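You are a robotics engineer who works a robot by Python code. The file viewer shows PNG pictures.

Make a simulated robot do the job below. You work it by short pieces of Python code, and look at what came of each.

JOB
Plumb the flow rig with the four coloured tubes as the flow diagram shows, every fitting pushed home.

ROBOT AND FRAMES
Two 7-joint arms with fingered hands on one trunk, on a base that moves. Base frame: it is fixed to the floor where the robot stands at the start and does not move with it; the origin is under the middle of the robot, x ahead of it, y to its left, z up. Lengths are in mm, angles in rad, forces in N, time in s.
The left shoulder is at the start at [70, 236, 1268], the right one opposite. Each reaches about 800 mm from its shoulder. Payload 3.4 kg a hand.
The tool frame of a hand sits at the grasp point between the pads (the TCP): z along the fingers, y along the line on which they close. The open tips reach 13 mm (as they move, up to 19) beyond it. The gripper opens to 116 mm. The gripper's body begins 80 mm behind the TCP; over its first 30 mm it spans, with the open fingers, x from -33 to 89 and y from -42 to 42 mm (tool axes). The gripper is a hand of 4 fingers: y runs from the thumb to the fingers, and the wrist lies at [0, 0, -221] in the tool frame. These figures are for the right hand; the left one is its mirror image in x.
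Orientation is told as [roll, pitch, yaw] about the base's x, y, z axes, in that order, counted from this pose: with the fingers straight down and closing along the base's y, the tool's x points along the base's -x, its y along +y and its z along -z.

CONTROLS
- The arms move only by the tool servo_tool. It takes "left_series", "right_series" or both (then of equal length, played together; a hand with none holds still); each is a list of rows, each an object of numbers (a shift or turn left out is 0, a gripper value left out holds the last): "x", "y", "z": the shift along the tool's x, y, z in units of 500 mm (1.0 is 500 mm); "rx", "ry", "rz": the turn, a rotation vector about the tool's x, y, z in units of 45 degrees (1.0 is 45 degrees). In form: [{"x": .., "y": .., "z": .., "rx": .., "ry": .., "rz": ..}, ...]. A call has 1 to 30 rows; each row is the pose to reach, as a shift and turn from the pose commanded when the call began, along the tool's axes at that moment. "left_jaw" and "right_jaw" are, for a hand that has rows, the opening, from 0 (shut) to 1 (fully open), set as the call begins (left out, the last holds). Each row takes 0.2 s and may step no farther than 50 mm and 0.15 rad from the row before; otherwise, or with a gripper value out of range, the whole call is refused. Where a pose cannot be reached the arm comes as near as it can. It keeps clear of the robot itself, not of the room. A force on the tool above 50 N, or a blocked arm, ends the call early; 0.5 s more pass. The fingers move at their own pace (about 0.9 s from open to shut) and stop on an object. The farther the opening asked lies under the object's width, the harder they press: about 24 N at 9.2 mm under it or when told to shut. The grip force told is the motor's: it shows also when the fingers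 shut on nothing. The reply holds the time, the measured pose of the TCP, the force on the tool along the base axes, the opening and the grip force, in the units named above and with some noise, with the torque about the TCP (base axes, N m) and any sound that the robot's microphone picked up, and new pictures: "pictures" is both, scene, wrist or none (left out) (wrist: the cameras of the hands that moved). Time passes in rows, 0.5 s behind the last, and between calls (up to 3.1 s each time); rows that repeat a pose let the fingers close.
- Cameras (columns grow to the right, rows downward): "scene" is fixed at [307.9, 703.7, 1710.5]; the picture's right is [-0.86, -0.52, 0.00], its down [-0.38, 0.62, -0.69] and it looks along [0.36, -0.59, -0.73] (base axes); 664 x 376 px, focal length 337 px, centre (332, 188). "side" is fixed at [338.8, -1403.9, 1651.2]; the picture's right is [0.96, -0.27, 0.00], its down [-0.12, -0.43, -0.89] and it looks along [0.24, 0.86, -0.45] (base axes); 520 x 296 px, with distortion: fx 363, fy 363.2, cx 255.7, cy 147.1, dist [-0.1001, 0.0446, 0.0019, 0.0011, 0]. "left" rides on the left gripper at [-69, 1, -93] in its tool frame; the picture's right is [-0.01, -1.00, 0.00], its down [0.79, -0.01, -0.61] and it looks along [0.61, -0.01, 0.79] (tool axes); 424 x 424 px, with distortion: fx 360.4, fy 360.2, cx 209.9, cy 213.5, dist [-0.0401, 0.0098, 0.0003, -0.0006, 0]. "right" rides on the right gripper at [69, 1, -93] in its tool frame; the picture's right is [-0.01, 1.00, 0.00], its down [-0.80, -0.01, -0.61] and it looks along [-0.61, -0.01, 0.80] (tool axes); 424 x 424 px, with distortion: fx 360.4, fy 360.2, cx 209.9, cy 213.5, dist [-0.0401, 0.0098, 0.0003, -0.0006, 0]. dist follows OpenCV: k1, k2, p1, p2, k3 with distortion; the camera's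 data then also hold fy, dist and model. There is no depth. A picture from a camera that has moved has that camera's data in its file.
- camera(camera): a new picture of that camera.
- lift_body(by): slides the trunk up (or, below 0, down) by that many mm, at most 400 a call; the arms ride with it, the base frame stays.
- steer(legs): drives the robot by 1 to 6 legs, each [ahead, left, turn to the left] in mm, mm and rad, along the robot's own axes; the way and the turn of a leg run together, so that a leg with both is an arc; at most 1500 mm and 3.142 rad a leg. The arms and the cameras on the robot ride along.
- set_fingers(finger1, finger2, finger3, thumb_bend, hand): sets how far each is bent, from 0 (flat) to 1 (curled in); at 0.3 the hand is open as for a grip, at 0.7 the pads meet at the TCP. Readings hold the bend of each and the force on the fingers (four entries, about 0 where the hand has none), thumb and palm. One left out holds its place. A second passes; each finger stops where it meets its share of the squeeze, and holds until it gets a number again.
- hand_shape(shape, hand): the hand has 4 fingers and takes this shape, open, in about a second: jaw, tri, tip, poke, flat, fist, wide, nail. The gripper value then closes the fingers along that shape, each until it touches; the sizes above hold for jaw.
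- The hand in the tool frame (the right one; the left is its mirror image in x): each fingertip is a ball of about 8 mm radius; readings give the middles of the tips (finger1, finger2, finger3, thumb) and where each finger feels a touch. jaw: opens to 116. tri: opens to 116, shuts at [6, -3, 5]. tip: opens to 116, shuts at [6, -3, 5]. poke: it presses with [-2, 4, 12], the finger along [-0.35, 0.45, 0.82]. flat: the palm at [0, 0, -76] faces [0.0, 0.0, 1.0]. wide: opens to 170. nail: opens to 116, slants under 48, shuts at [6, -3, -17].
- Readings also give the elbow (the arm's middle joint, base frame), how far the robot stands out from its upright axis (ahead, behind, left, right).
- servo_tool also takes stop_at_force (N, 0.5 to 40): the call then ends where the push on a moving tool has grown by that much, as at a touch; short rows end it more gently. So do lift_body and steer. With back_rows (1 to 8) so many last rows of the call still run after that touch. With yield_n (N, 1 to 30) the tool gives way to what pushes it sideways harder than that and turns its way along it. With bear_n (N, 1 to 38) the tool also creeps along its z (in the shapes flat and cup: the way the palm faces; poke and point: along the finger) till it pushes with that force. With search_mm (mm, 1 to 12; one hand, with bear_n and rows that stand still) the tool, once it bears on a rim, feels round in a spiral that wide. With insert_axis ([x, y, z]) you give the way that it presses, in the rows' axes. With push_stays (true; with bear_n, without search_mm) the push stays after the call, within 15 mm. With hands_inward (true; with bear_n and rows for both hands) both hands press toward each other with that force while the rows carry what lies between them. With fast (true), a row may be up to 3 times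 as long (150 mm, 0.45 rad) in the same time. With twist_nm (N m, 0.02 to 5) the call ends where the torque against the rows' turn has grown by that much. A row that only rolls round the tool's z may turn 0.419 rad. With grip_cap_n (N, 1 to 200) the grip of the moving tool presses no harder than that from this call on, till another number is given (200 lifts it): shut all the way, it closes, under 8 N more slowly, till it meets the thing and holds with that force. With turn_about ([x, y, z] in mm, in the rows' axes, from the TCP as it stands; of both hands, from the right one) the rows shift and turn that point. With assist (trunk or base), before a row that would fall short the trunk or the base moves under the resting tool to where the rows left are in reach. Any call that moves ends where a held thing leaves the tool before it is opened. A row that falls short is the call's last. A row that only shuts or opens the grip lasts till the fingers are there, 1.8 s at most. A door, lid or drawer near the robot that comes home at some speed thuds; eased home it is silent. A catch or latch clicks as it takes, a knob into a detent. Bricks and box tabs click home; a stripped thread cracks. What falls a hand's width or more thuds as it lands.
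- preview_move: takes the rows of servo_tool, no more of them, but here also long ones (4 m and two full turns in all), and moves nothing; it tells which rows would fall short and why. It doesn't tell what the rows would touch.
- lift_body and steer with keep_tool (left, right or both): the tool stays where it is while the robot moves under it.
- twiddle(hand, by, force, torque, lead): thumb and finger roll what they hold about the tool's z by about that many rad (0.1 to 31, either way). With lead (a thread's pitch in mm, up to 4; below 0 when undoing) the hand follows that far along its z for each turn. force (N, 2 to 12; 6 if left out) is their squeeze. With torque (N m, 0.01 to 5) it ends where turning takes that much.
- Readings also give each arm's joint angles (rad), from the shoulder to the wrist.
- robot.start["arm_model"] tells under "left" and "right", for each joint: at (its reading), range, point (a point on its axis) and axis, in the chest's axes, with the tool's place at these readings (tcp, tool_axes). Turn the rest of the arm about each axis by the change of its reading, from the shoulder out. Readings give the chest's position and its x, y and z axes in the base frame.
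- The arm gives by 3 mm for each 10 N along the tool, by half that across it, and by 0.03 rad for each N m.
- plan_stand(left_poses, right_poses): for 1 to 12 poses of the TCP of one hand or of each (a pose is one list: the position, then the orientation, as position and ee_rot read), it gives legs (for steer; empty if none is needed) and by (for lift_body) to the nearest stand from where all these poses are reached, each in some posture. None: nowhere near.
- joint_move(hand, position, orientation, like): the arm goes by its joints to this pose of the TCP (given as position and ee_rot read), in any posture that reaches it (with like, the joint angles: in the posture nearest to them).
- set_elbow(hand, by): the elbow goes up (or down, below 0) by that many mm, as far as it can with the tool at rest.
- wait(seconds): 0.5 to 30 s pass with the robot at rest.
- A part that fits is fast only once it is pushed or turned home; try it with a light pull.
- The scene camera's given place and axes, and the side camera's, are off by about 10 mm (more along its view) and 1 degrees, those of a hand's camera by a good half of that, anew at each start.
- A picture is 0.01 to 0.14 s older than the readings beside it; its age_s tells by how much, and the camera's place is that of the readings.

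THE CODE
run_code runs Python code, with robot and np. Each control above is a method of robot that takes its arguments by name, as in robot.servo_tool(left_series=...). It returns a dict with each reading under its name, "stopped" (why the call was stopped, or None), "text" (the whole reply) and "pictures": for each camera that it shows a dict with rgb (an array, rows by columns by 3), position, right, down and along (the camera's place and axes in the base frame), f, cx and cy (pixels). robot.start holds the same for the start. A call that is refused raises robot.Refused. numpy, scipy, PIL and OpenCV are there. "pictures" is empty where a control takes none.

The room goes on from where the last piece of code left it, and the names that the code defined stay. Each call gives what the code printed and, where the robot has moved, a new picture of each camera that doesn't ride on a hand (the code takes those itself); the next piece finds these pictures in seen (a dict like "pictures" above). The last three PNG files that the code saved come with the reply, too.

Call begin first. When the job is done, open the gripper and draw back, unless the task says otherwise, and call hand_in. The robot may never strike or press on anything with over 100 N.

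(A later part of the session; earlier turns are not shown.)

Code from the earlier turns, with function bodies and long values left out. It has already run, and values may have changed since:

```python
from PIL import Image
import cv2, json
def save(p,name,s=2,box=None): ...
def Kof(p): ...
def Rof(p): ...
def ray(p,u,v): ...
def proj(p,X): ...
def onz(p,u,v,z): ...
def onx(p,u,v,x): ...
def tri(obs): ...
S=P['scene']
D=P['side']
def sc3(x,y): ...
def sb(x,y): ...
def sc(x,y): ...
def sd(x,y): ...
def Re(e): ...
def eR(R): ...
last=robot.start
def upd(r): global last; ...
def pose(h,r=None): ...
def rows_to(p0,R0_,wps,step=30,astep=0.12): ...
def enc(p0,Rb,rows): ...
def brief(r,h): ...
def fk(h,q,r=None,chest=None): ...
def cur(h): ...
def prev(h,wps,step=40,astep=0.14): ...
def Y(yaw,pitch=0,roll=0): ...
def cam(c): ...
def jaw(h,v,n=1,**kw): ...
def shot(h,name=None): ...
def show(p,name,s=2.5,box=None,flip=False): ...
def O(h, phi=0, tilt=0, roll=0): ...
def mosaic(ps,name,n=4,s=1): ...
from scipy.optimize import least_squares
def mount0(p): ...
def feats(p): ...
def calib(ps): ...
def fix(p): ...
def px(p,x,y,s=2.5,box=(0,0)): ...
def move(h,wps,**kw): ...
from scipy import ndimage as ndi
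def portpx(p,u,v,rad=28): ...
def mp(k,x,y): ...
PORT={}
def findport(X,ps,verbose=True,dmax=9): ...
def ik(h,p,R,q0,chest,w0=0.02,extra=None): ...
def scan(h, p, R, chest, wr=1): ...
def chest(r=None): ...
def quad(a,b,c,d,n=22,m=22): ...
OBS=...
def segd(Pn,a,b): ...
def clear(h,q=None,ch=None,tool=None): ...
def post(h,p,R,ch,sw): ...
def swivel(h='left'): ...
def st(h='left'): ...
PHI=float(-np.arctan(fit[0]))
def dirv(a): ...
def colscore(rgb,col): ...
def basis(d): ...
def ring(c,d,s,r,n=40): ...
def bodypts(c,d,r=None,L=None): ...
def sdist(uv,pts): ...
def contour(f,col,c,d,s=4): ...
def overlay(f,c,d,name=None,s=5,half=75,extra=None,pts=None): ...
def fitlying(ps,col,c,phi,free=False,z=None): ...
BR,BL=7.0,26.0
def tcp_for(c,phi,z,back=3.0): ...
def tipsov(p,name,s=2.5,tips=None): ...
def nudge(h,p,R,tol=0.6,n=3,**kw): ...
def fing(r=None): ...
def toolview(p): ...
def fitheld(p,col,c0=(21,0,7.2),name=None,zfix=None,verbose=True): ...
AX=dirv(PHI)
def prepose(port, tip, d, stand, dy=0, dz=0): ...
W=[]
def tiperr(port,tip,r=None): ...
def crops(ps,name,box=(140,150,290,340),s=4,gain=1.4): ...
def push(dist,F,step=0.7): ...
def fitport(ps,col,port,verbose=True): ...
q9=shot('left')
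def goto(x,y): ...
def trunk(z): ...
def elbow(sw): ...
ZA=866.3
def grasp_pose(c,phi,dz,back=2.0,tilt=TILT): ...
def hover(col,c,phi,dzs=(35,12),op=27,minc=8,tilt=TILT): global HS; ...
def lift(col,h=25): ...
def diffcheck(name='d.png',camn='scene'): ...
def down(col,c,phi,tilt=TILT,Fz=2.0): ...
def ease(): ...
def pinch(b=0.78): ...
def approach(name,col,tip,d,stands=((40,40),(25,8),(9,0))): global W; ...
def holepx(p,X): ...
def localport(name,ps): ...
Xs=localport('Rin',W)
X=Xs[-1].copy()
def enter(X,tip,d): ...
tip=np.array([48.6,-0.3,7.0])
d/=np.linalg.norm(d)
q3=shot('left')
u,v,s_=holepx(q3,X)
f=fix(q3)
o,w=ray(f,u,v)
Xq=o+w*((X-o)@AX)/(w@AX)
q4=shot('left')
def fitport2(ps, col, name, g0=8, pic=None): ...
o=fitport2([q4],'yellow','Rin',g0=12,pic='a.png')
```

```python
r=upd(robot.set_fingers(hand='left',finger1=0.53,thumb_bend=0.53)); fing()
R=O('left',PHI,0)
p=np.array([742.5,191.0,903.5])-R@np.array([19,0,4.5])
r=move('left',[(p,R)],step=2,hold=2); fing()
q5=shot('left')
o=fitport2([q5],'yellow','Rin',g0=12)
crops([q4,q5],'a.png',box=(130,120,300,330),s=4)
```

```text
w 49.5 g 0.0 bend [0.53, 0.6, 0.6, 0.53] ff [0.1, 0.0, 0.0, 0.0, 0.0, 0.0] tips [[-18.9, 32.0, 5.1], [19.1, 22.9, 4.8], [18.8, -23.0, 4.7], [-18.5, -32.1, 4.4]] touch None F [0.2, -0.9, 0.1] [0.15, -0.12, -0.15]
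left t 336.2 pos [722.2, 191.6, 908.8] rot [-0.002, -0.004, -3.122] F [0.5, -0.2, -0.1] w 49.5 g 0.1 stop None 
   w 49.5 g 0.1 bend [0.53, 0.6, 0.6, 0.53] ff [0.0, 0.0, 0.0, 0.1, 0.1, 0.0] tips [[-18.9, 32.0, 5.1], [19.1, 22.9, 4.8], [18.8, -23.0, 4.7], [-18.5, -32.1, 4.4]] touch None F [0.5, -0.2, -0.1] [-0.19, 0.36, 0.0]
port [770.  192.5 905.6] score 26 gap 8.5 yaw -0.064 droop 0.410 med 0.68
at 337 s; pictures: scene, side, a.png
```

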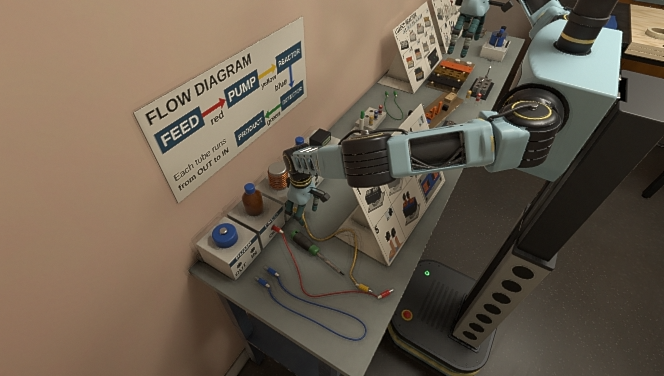

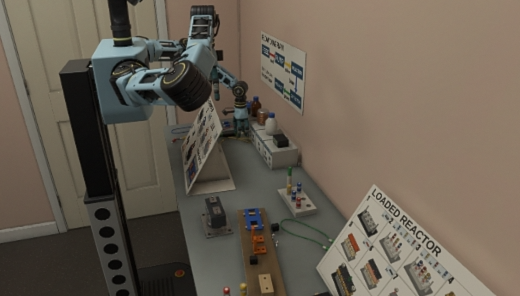

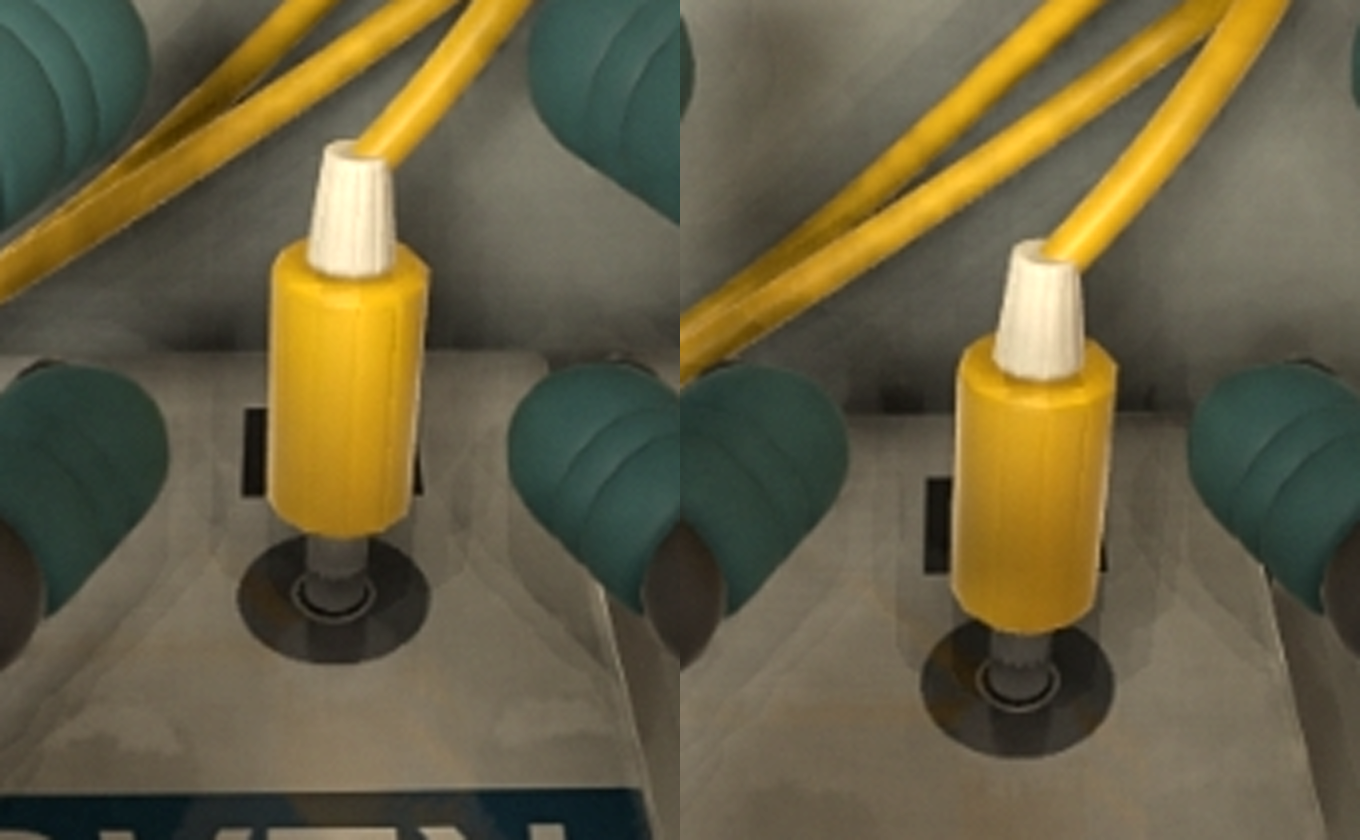

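```python
r=upd(robot.servo_tool(left_series=[dict(z=1.0/500)]*2))
r=upd(robot.set_fingers(hand='left',finger2=0.78,finger3=0.78)); fing(); brief(r,'left')
q6=shot('left'); fing()
r=push(8,6,step=0.8); fing(); brief(r,'left')
q7=shot('left'); fing(); crops([q6,q7],'a.png',box=(130,120,300,330),s=4)
```

```text
w 49.5 g 6.9 bend [0.53, 0.68, 0.68, 0.53] ff [0.1, 6.9, 7.2, 0.0, 0.0, 0.0] tips [[-18.9, 32.0, 5.1], [19.4, 11.7, 2.2], [19.5, -12.3, 1.7], [-18.5, -32.1, 4.4]] touch [None, [19.0, 7.1, 4.7], [18.7, -7.3, 3.1], None] F [-0.4, -0.2, 0.3] [-0.04, -0.1, 0.02]
left t 338.1 pos [723.0, 191.8, 906.9] rot [-0.004, -0.004, -3.122] F [-0.4, -0.2, 0.3] w 49.5 g 6.9 stop None 
   w 49.5 g 7.0 bend [0.53, 0.68, 0.68, 0.53] ff [0.1, 7.0, 7.3, 0.0, 0.0, 0.1] tips [[-18.9, 32.0, 5.1], [19.4, 11.7, 2.2], [19.5, -12.3, 1.7], [-18.5, -32.1, 4.4]] touch [None, [19.2, 7.1, 4.2], [18.3, -7.2, 3.1], None] F [-0.4, 0.3, -0.4] [-0.6, 0.25, -0.04]
push: moved 3.2 F [0.0, 1.0, 1.0] None stopped in row 9 (left hand): the force on the tool changed by as much []
   w 49.5 g 7.3 bend [0.53, 0.68, 0.68, 0.53] ff [0.0, 7.1, 8.1, 0.0, 0.0, 0.1] tips [[-18.9, 32.0, 5.1], [19.4, 11.7, 2.2], [19.5, -12.3, 1.7], [-18.5, -32.1, 4.4]] touch [None, [19.2, 6.8, 4.1], [19.7, -7.6, 3.3], None] F [0.0, 1.0, 1.0] None
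left t 340.9 pos [726.2, 191.0, 907.7] rot [-0.004, -0.004, -3.122] F [0.0, 1.0, 1.0] w 49.5 g 7.3 stop stopped in row 9 (left hand): the force on the tool changed by as much as was asked; the commanded pose now lies on the row's line, as far along as the tool got 
   w 49.5 g 7.7 bend [0.53, 0.68, 0.68, 0.53] ff [0.1, 6.9, 8.0, 0.0, 0.0, 0.0] tips [[-18.9, 32.0, 5.1], [19.4, 11.7, 2.2], [19.5, -12.3, 1.7], [-18.5, -32.1, 4.4]] touch [None, [18.6, 6.6, 4.3], [19.1, -6.6, 3.5], None] F [-1.1, 1.4, -0.1] [-0.61, 1.22, 0.58]
at 341 s; pictures: scene, side, a.png
```

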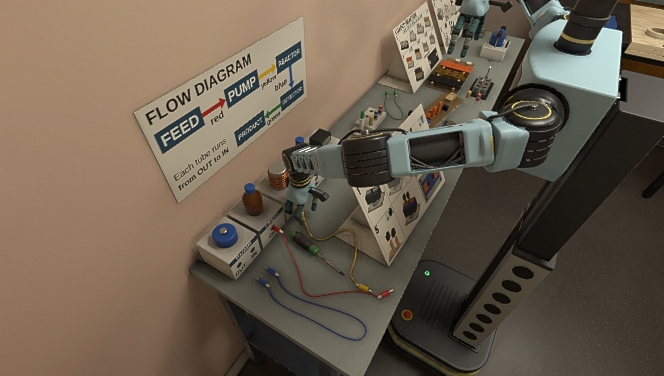

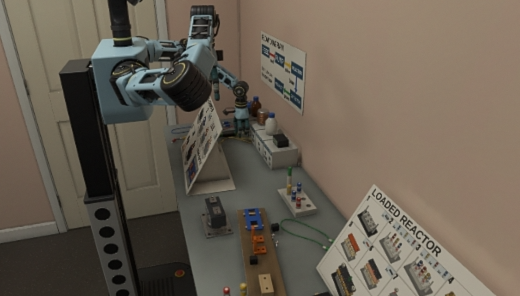

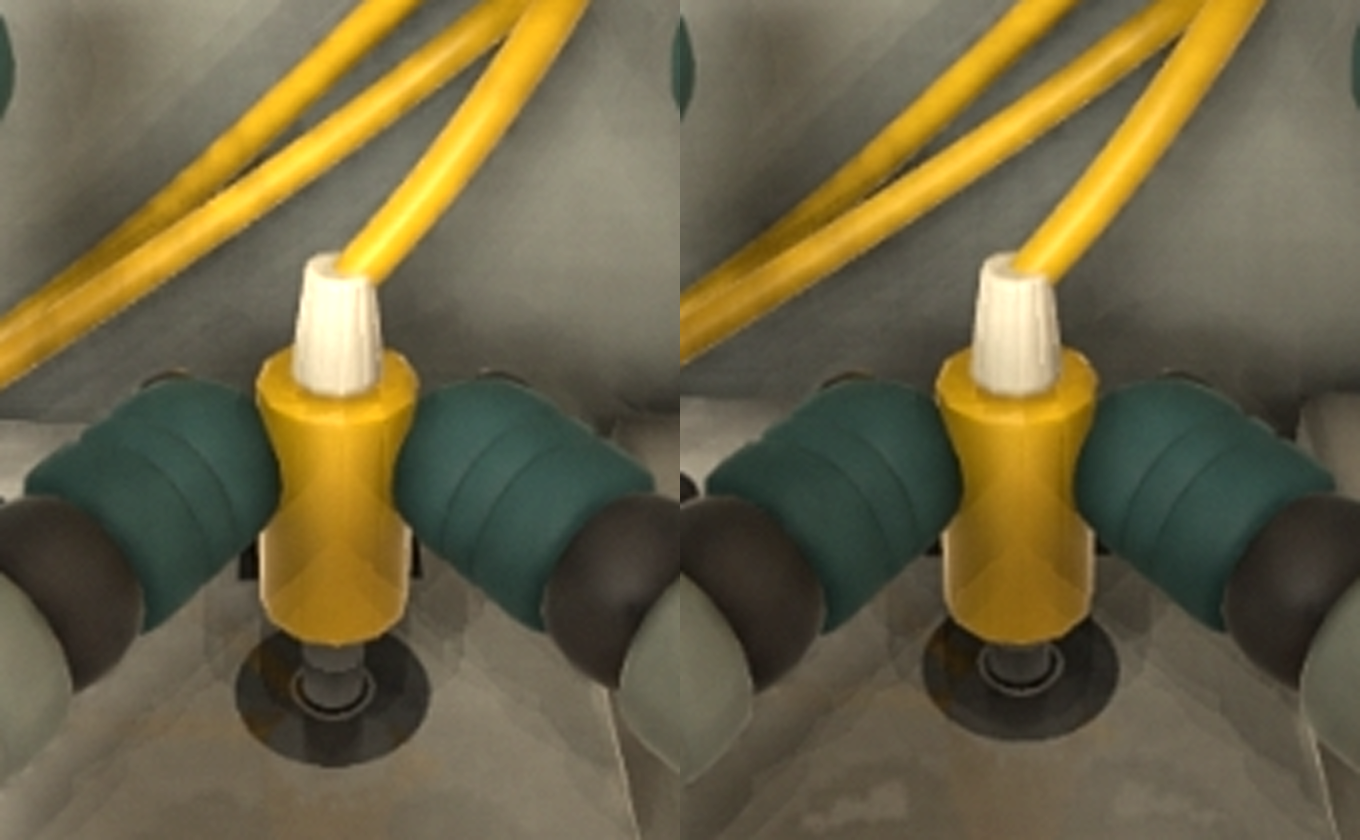

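```python
r=push(15,13,step=0.9); fing(); brief(r,'left')
q8=shot('left'); fing(); crops([q7,q8],'a.png',box=(130,120,300,330),s=4)
```

```text
push: moved 12.0 F [-11.1, 0.4, 3.2] [-11.6, -0.08, 3.65]  []
   w 49.5 g 8.1 bend [0.53, 0.68, 0.68, 0.53] ff [0.0, 8.4, 8.7, 0.0, 0.1, 0.0] tips [[-18.9, 32.0, 5.1], [19.4, 11.7, 2.2], [19.5, -12.3, 1.7], [-18.5, -32.1, 4.4]] touch [None, [19.3, 6.5, 2.9], [19.4, -6.0, 3.6], None] F [-11.1, 0.4, 3.2] [-11.6, -0.08, 3.65]
left t 345.3 pos [738.2, 192.3, 908.0] rot [-0.004, -0.007, -3.121] F [-11.1, 0.4, 3.2] w 49.5 g 8.1 stop None 
   w 49.5 g 8.4 bend [0.53, 0.68, 0.68, 0.53] ff [0.0, 8.3, 8.7, 0.1, 0.0, 0.1] tips [[-18.9, 32.0, 5.1], [19.4, 11.7, 2.2], [19.5, -12.3, 1.7], [-18.5, -32.1, 4.4]] touch [None, [19.0, 7.2, 3.1], [19.0, -7.6, 2.8], None] F [-10.3, 0.9, 3.8] [-10.69, -0.12, 3.42]
at 346 s; pictures: scene, side, a.png
```

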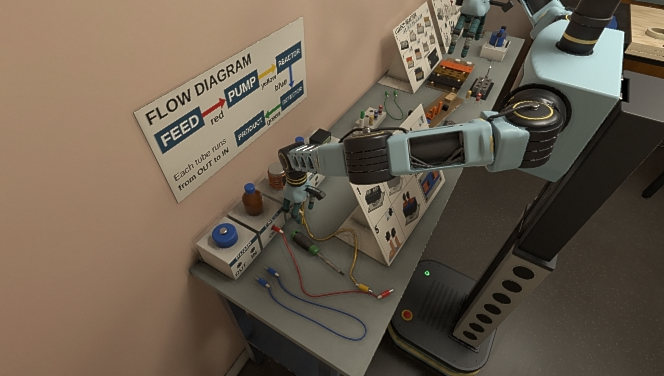

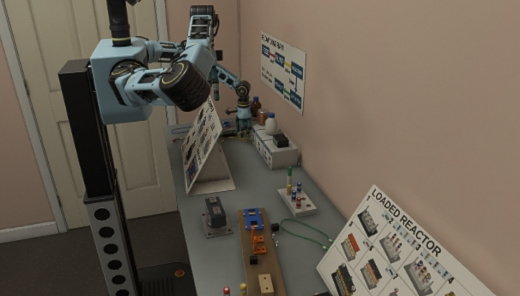

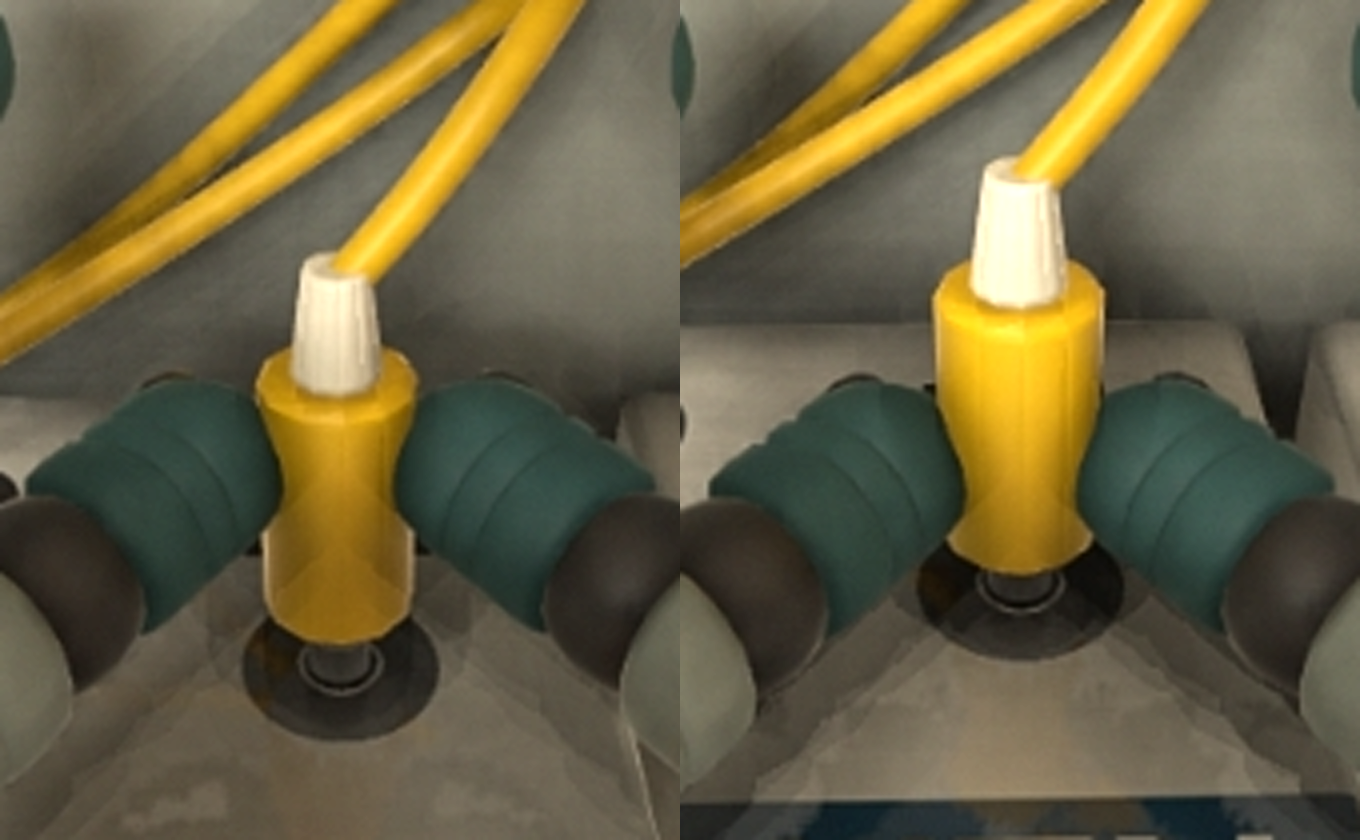

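```python
def gapof(p,col,name,g0=8):
    f=fix(p); X0=PORT[name]; u,v,s_=holepx(p,X0); o,w=ray(f,u,v); X=o+w*((X0-o)@AX)/(w@AX)
    k=contour(f,col,X-AX*(BL/2+g0),AX)
    def un(x):
        dd=dirv(PHI+x[1]); return X-dd*(BL/2+x[0]),dd
    x=[g0,0.001]
    for fs_ in (3,0.7): s=least_squares(lambda x:sdist(proj(f,bodypts(*un(x))),k),x,loss='cauchy',f_scale=fs_,x_scale=[1,.05]); x=s.x
    print('port',X,'score %.0f gap %.1f yaw %.3f med %.2f'%(s_,*s.x,np.median(abs(s.fun))))
    return s.x[0],X,un(s.x)
def behind(col,name,g0=8):
    s=shot('left'); g,X,(cc,dd)=gapof(s,col,name,g0)
    R=O('left',PHI); b=cc-dd*(13+8.5); b[2]=PORT[name][2]-0.5
    nudge('left',b-R@np.array([19,0,4.0]),R,tol=1.1,n=3)
    upd(robot.set_fingers(hand='left',finger2=0.68,finger3=0.68))
    upd(robot.set_fingers(hand='left',finger2=0.72,finger3=0.72)); fing()
    return s,shot('left'),g
r=upd(robot.servo_tool(left_series=[dict(x=-3/500)]*2))
r=upd(robot.set_fingers(hand='left',finger2=0.6,finger3=0.6))
p,R=pose('left'); r=move('left',[(p-AX*6+[0,0,2],R)],step=4,quiet=True)
s1,s2,g=behind('yellow','Rin')
crops([s1,s2],'a.png',box=(130,120,300,350),s=4)
```

```text
port [770.1 192.  907.2] score 25 gap 7.1 yaw 0.025 med 2.61
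   nudge err [-1.3  0.3  1.1] [-4. -1.  2.] F [0.6, -1.2, 0.6] 
   nudge err [ 0.2 -0.3 -0.9] [ 6. -1.  3.] F [0.1, -0.3, 0.2] 
   nudge err [ 1.1 -1.  -0.2] [ 0. -6. -6.] F [0.2, -0.4, -0.5] 
   w 49.5 g 3.7 bend [0.53, 0.7, 0.68, 0.53] ff [0.0, 6.0, 1.3, 0.0, 0.0, 0.0] tips [[-18.9, 32.0, 5.1], [18.0, 7.5, 3.5], [19.3, -10.5, 4.7], [-18.5, -32.1, 4.4]] touch [None, [19.2, 2.2, 5.5], [20.0, -3.8, 6.3], None] F [-0.7, -0.1, 0.7] [-0.85, 0.16, 0.14]
at 354 s; pictures: scene, side, a.png
```

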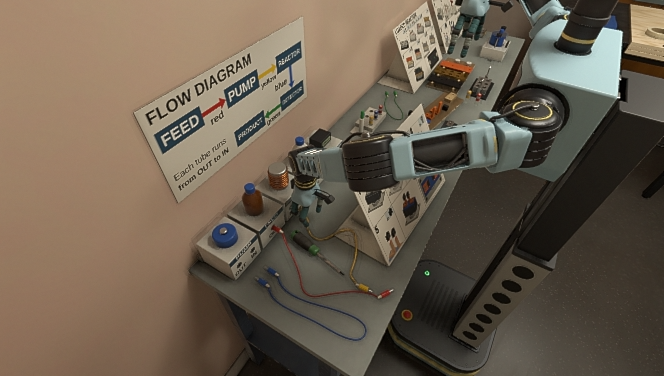

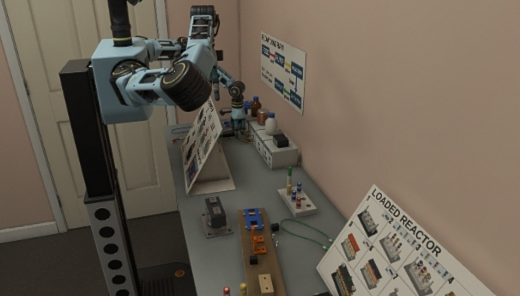

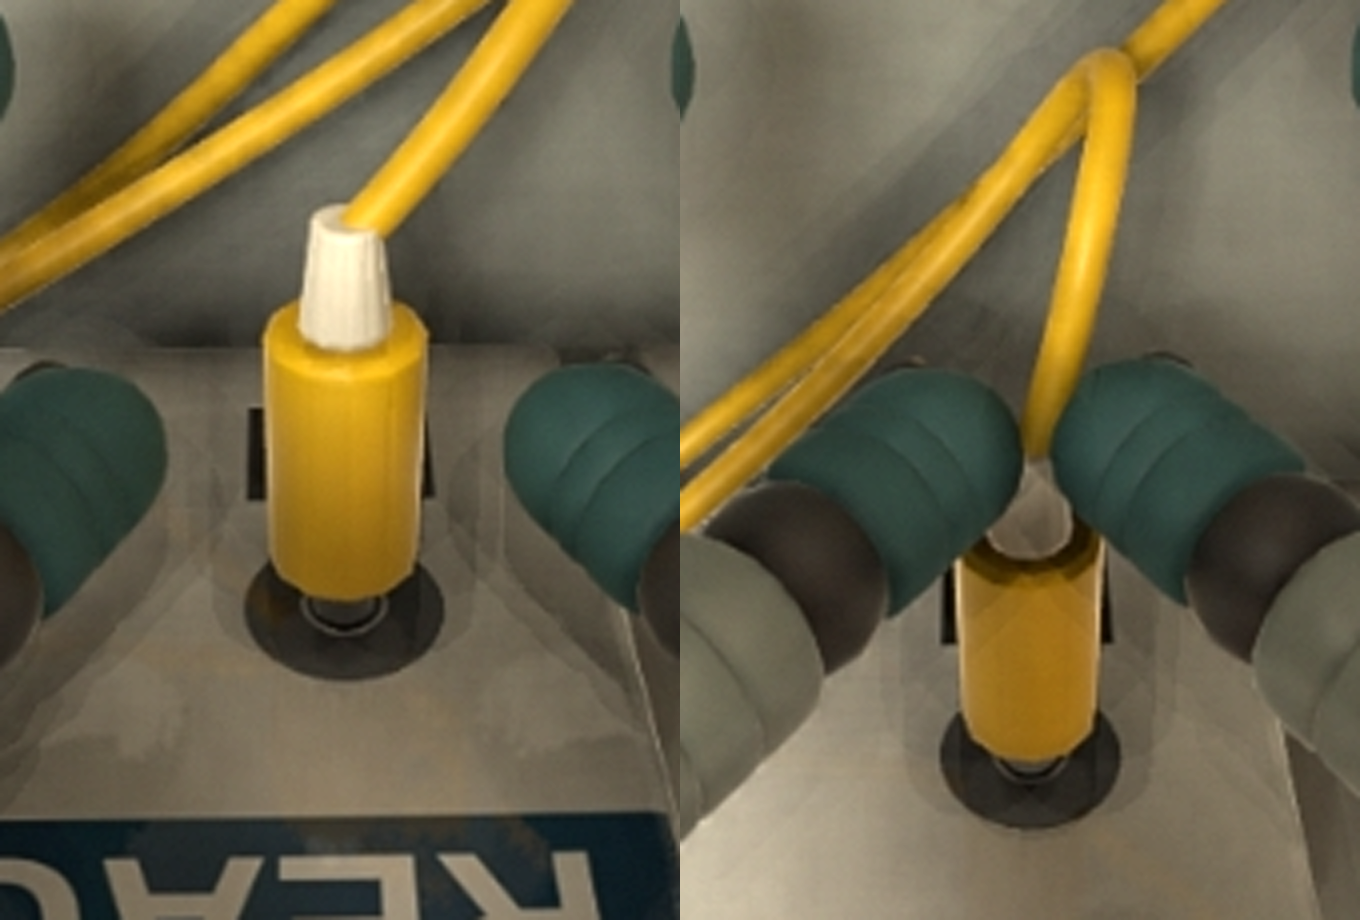

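```python
r=push(18,17,step=0.9); fing(); brief(r,'left')
s3=shot('left'); print('shoulder x off', ((pose('left')[0]-PORT['Rin'])@AX).round(1))
crops([s2,s3],'a.png',box=(130,120,300,350),s=4)
```

```text
push: moved 12.6 F [-17.4, -0.4, 2.0] [-17.08, 0.04, 1.46]  ['heard: snap']
   w 49.5 g 10.6 bend [0.53, 0.7, 0.69, 0.53] ff [0.0, 10.4, 10.5, 0.0, 0.0, 0.0] tips [[-18.9, 32.0, 5.1], [18.4, 7.6, 3.5], [19.1, -9.6, 4.4], [-18.5, -32.1, 4.4]] touch [None, [20.8, 4.4, 5.3], [22.2, -6.2, 5.0], None] F [-17.4, -0.4, 2.0] [-17.08, 0.04, 1.46]
left t 358.2 pos [722.1, 190.9, 909.4] rot [-0.001, -0.008, -3.13] F [-17.4, -0.4, 2.0] w 49.5 g 10.6 stop None 
shoulder x off -48.0
at 359 s; pictures: scene, side, a.png
```

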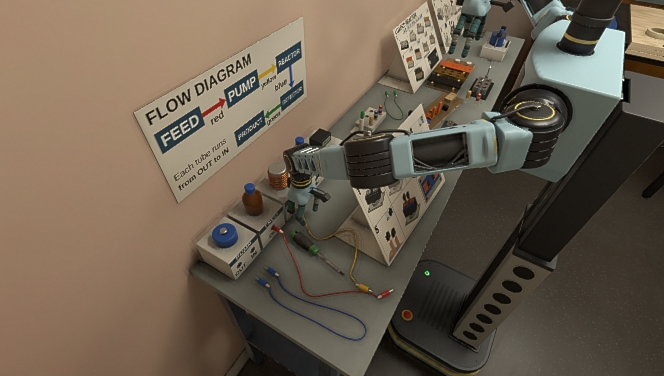

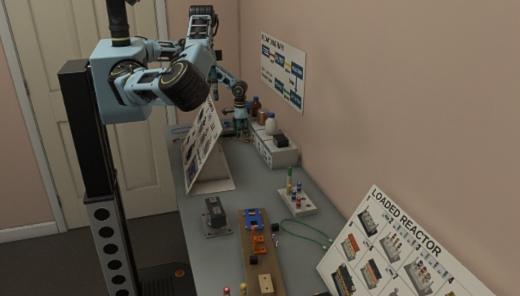

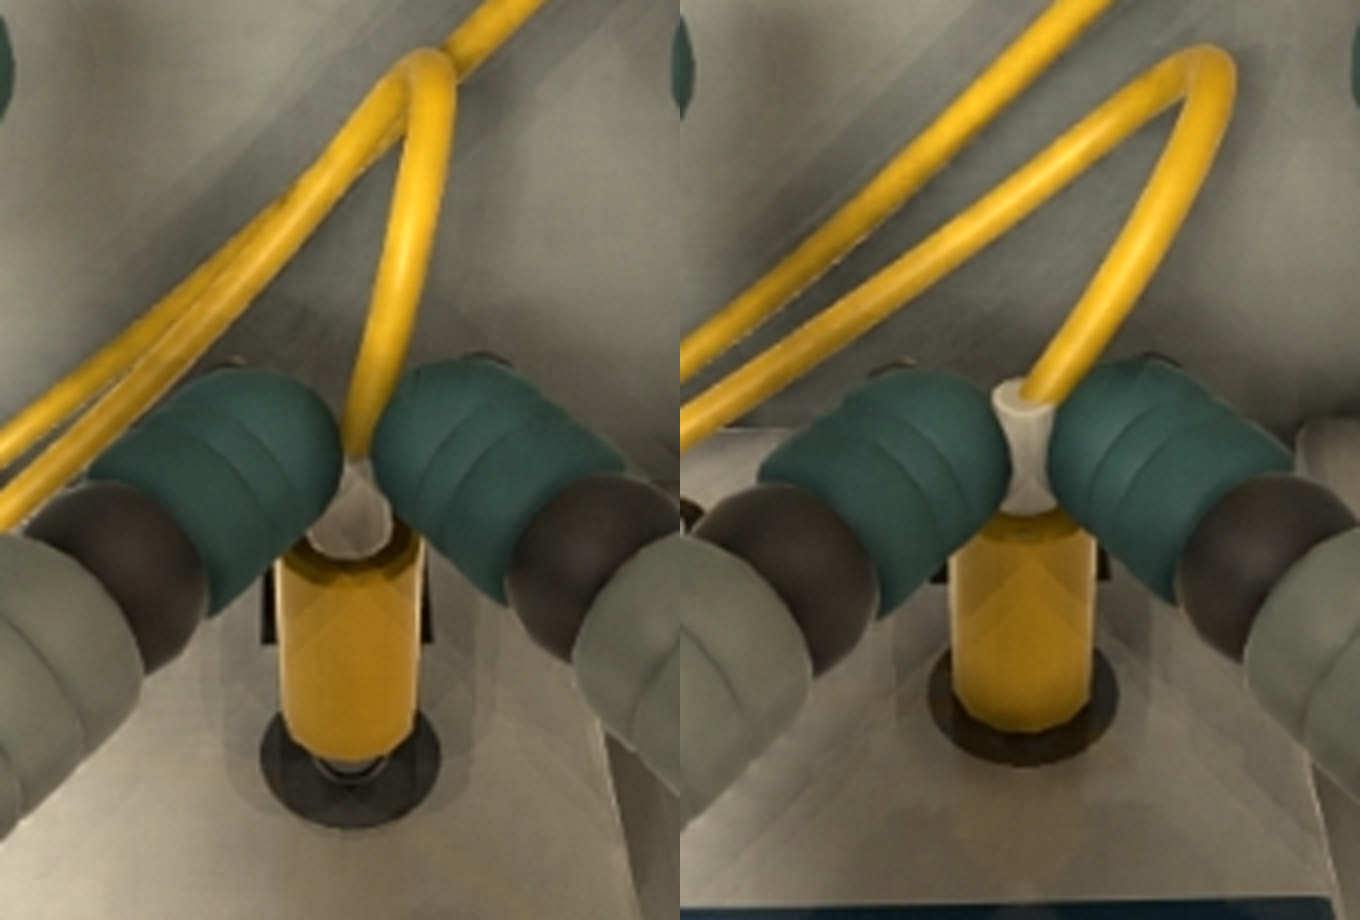

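```python
def release(col,name,up=1010):
    r=upd(robot.servo_tool(left_series=[dict(x=-4/500)]*2))
    r=upd(robot.set_fingers(hand='left',finger2=0.6,finger3=0.6))
    p,R=pose('left'); r=move('left',[(p+AX*4+[0,0,16],R)],step=5,hold=1,quiet=True)
    s=shot('left'); gapof(s,col,name,1)
    r=move('left',[([715,p[1],up],R)],step=15,quiet=True); brief(r,'left'); st()
    return s
s4=release('yellow','Rin'); crops([s4,q9],'a.png',box=(140,120,290,310))
r=move('left',[([700,230,1100],O('left')),([620,300,1130],O('left'))],jaw=1.0,hold=1); st()
show(shot('left'),'b.png')
```

```text
port [770.1 191.1 903.6] score 21 gap 0.8 yaw -0.013 med 1.23
left t 363.9 pos [714.2, 190.9, 1010.2] rot [-0.001, 0.001, -3.13] F [0.2, -0.1, -0.8] w 49.5 g 0.1 stop None 
   q [1.674, 0.899, -2.077, 1.497, -1.47, 1.15, 2.143] elbow [460.9, 315.9, 1354.8] sw 70 chest [202.6, -118.5, 1348.0] {'easel': ('cam', 48), 'mods': ('hand', 123), 'bottles': ('hand', 57)}
left t 366.4 pos [619.3, 302.1, 1131.7] rot [0.002, 0.003, -3.139] F [0.0, -0.1, -0.8] w 115.6 g 0.1 stop None 
   q [1.963, 1.471, -1.99, 1.854, -1.543, 1.529, 1.948] elbow [323.4, 384.5, 1366.3] sw 87 chest [202.0, -119.4, 1355.9] {'easel': ('hand', 114), 'mods': ('hand', 272), 'bottles': ('hand', 206)}
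at 367 s; pictures: scene, side, a.png, b.png
```

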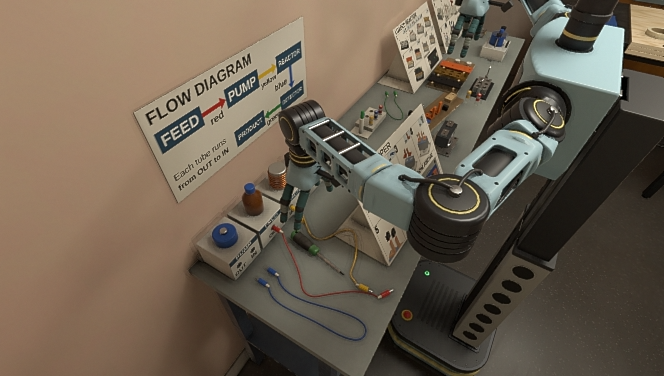

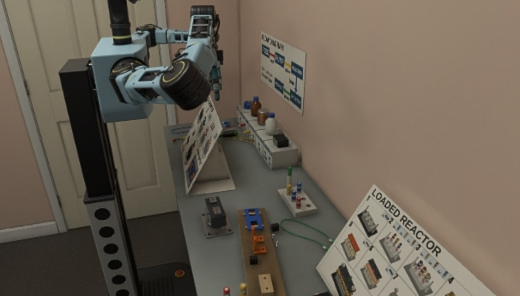

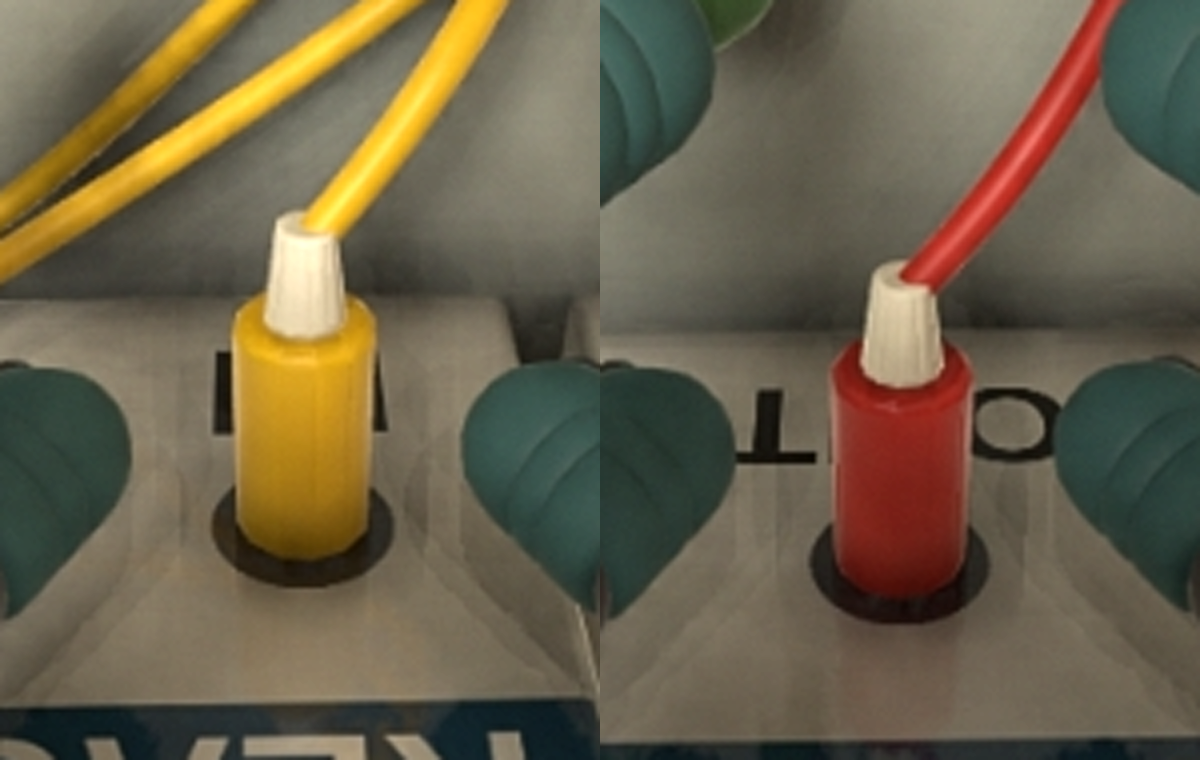

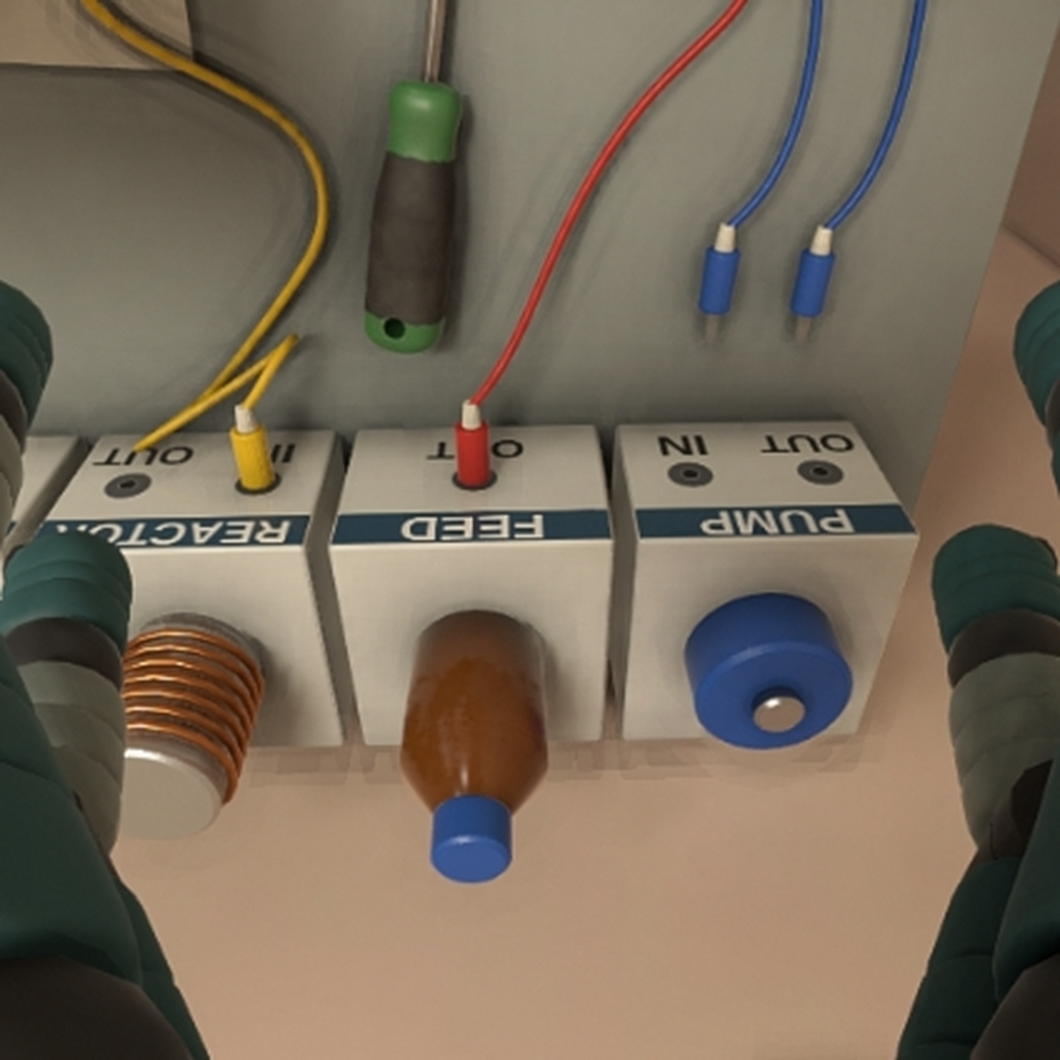

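```python
print('far table leg foot',onz(S,509,147,0),'bench edge far',onz(S,535,28,860),onz(S,497,120,860))
print('easel2',tri([sc3(879,278),sd(1100,1130)][:1]+[sc3(879,278)]) if 0 else onz(*sc3(879,278),860), 'top', tri([sc3(820,90),(D,374,184.5)]), 'bot',tri([sc3(879,278),(D,316.5,268)]))
r=move('left',[([620,200,1230],O('left',-0.7))]); st()
r=goto(200,-450)
r=goto(205,-780); st(); print(r['right_position'],r['right_elbow'])
r=move('left',[([700,-500,1130],O('left',-0.8))],hold=1); st()
G0=shot('left'); show(G0,'a.png')
```

```text
far table leg foot [  177.5 -1785.7     0. ] bench edge far [  345.5 -1837.9   860. ] [ 324.7 -695.6  860. ]
easel2 [ 719.2 -718.8  860. ] top (array([ 858.4, -709.8, 1128.8]), [5.2, 5.2]) bot (array([ 717.5, -706.9,  867.9]), [1.9, 1.9])
left t 368.7 pos [620.1, 199.7, 1230.0] rot [0.001, -0.006, 2.441] F [0.1, -0.4, -0.6] w 115.6 g 0.0 stop None 
   q [2.053, 1.262, -1.806, 1.958, -1.354, 1.728, 1.566] elbow [368.2, 371.0, 1400.5] sw 89 chest [201.9, -119.8, 1355.9] {'easel': ('hand', 164), 'mods': ('hand', 363), 'bottles': ('hand', 285)}
base [196.6, -447.3, -0.02] L [620.8, -133.3, 1228.8] None
base [207.6, -778.5, 0.011] L [626.1, -454.8, 1229.5] None
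   q [2.051, 1.264, -1.806, 1.957, -1.351, 1.726, 1.566] elbow [373.8, -291.7, 1399.6] sw 89 chest [211.7, -778.6, 1354.5] {'easel': ('elbow', 249), 'mods': ('hand', 475), 'bottles': ('hand', 538)}
[508.8, -976.9, 1300.7] [422.6, -1245.6, 1407.4]
left t 376.1 pos [699.9, -500.4, 1130.5] rot [-0.001, 0.001, 2.342] F [0.6, -0.9, -0.6] w 115.6 g 0.0 stop None 
   q [1.798, 0.981, -1.868, 1.712, -1.461, 1.449, 1.468] elbow [449.0, -329.5, 1386.7] sw 81 chest [212.0, -779.1, 1354.6] {'easel': ('elbow', 216), 'mods': ('cam', 419), 'bottles': ('cam', 507)}
at 377 s; pictures: scene, side, a.png
```

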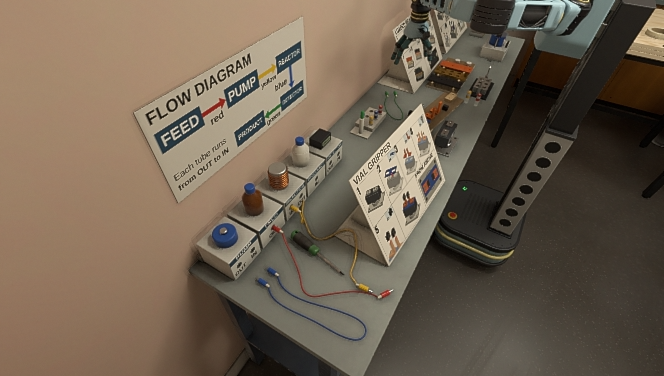

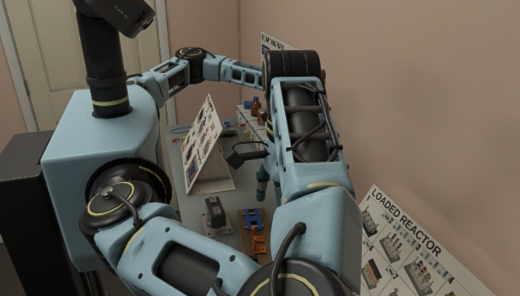

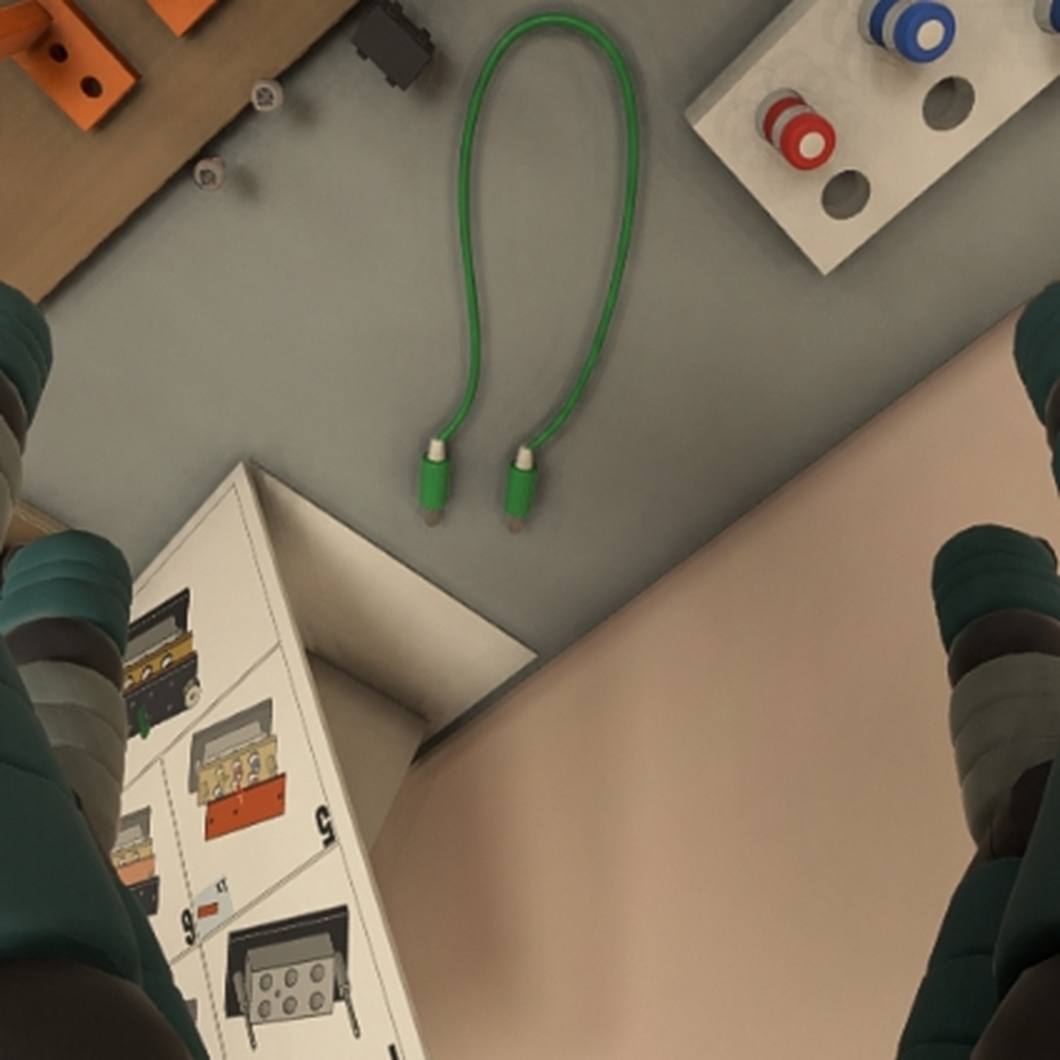

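```python
cg1,pg1,_,_=fitlying([G0],'green',onz(*px(G0,521,487),ZA),-0.8,z=ZA)
cg2,pg2,_,_=fitlying([G0],'green',onz(*px(G0,434,482),ZA),-0.8,z=ZA)
for n,(x,y) in {'wall a':(540,658),'wall b':(1010,320),'easel fl':(243,462),'easel bl':(537,655),'rack a':(685,120),'rack b':(826,275),'pad':(435,50),'screw':(283,110),'screw2':(225,185)}.items(): print(n,onz(*px(G0,x,y),860))
tp=[(530,446),(570,405),(600,340),(622,260),(633,170),(625,85),(595,32),(555,18),(510,35),(478,90),(464,180),(468,270),(475,350),(468,405),(443,437)]
T=np.array([onz(*px(G0,x,y),862) for x,y in tp]); print('len',np.linalg.norm(np.diff(T,axis=0),axis=1).sum(),T[6:9])
OBS['easel2']=quad([718,-709,860],[718,-1100,860],[858,-709,1128],[858,-1100,1128],40,31)
OBS['wall']=quad([903,-900,860],[903,600,860],[903,-900,1800],[903,600,1800],100,60)
OBS['rack']=np.vstack([quad([748,-464,890],[830,-464,890],[748,-300,890],[830,-300,890],8,14),quad([760,-440,935],[810,-440,935],[760,-330,935],[810,-330,935],6,10),np.array([[782,-305,z] for z in range(860,985,10)])])
for cz in (1180,1220,1260):
    ch=(np.array([211,-779,cz]),np.eye(3))
    for sw in (60,80):
        q,err,mg=post('left',*grasp_pose(cg1,pg1,0),ch,sw); print(cz,sw,'err %.0f mg %.2f'%(err,mg),q.round(2).tolist(),{k:v for k,v in clear('left',q,ch).items() if v[1]<150})
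```

```text
fit [ 826.  -628.7  866.3] phi -0.911 r 7.00 L 26.00 med 0.47
fit [ 793.5 -653.8  866.3] phi -0.939 r 7.00 L 26.00 med 0.38
wall a [ 918.6 -706.9  860. ]
wall b [ 921.1 -418.6  860. ]
easel fl [ 723.4 -711.8  860. ]
easel bl [ 915.7 -706.4  860. ]
rack a [ 756.  -467.1  860. ]
rack b [ 845.8 -464.4  860. ]
pad [ 672.8 -515.2  860. ]
screw [ 645.4 -570.   860. ]
screw2 [ 645.2 -608.3  860. ]
len 394.04207498870727 [[ 709.6 -470.6  862. ]
 [ 696.2 -477.5  862. ]
 [ 688.6 -492.5  862. ]]
1180 60 err 0 mg 0.44 [1.64, 0.23, -2.12, 0.82, -1.15, 1.27, 1.16] {'easel2': ('wrist', 33), 'wall': ('wrist', 26), 'rack': ('cam', 100)}
1180 80 err 0 mg 0.61 [1.5, 0.29, -1.77, 0.82, -1.49, 1.4, 1.19] {'easel2': ('wrist', 33), 'wall': ('wrist', 26), 'rack': ('cam', 100)}
1220 60 err 0 mg 0.44 [1.54, 0.19, -2.13, 0.73, -1.17, 1.22, 1.13] {'easel2': ('wrist', 33), 'wall': ('wrist', 26), 'rack': ('cam', 100)}
1220 80 err 0 mg 0.64 [1.42, 0.24, -1.78, 0.73, -1.5, 1.34, 1.16] {'easel2': ('wrist', 33), 'wall': ('wrist', 26), 'rack': ('cam', 100)}
1260 60 err 0 mg 0.44 [1.43, 0.12, -2.13, 0.57, -1.16, 1.19, 1.06] {'easel2': ('wrist', 33), 'wall': ('wrist', 26), 'rack': ('cam', 100)}
1260 80 err 0 mg 0.54 [1.34, 0.16, -1.78, 0.57, -1.51, 1.28, 1.09] {'easel2': ('wrist', 33), 'wall': ('wrist', 26), 'rack': ('cam', 100)}
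at 377 s; pictures: none, as the robot has not moved
```

```python
OBS['wall'][:,0]=917
def st(h='left'):
    print('   q',last[h+'_joint angles'],'sw %.0f'%swivel(h),'chest z',last['chest position'][2],{k:v for k,v in clear(h).items() if v[1]<130})
r=move('left',[([720,-520,1180],O('left',-0.9))],jaw=27/116)
trunk(1230); st()
r=move('left',[([790,-585,1010],O('left',pg1,-0.02))],step=15); st()
c,ph=hover('green',cg1,pg1,dzs=(80,40,14),tilt=-0.02,minc=15)
tipsov(HS[-1],'a.png')
```

```text
left t 377.5 pos [720.3, -521.0, 1181.3] rot [0.002, -0.002, 2.242] F [0.1, -0.4, 0.1] w 65.7 g 0.0 stop None 
chest [214.7, -780.4, 1234.2] None
   q [1.878, 0.874, -1.834, 1.602, -1.375, 1.539, 1.36] sw 81 chest z 1234.2 {}
left t 381.6 pos [789.2, -584.9, 1010.4] rot [-0.002, -0.021, 2.232] F [-0.2, -0.3, 0.2] w 27.3 g 0.1 stop None 
   q [1.721, 0.503, -1.833, 1.176, -1.386, 1.466, 1.297] sw 77 chest z 1234.5 {'easel2': ('hand', 85), 'wall': ('wrist', 69)}
left t 383.3 pos [813.5, -612.0, 953.6] rot [-0.004, -0.021, 2.232] F [-0.6, 0.0, -0.1] w 27.3 g 0.1 stop None 
   q [1.59, 0.323, -1.841, 0.918, -1.405, 1.389, 1.227] sw 76 chest z 1234.7 {'easel2': ('hand', 47), 'wall': ('wrist', 46)}
fit [ 825.4 -627.4  866.3] phi -0.925 r 7.00 L 26.00 med 0.58
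left t 385.8 pos [811.4, -611.2, 914.6] rot [0.006, -0.013, 2.216] F [-0.8, -0.8, -0.4] w 27.3 g 0.0 stop None 
   q [1.513, 0.304, -1.85, 0.869, -1.419, 1.323, 1.189] sw 76 chest z 1234.7 {'easel2': ('wrist', 46), 'wall': ('wrist', 47), 'rack': ('cam', 116)}
fit [ 826.  -627.3  866.3] phi -0.917 r 7.00 L 26.00 med 0.48
left t 387.5 pos [813.9, -611.9, 887.3] rot [-0.001, -0.025, 2.216] F [0.2, -0.4, 0.1] w 27.3 g 0.1 stop None 
   q [1.459, 0.257, -1.861, 0.785, -1.431, 1.288, 1.159] sw 76 chest z 1234.7 {'easel2': ('wrist', 39), 'wall': ('wrist', 45), 'rack': ('cam', 104)}
fit [ 826.4 -628.4  866.3] phi -0.898 r 7.00 L 26.00 med 0.73
at 388 s; pictures: scene, side, a.png
```

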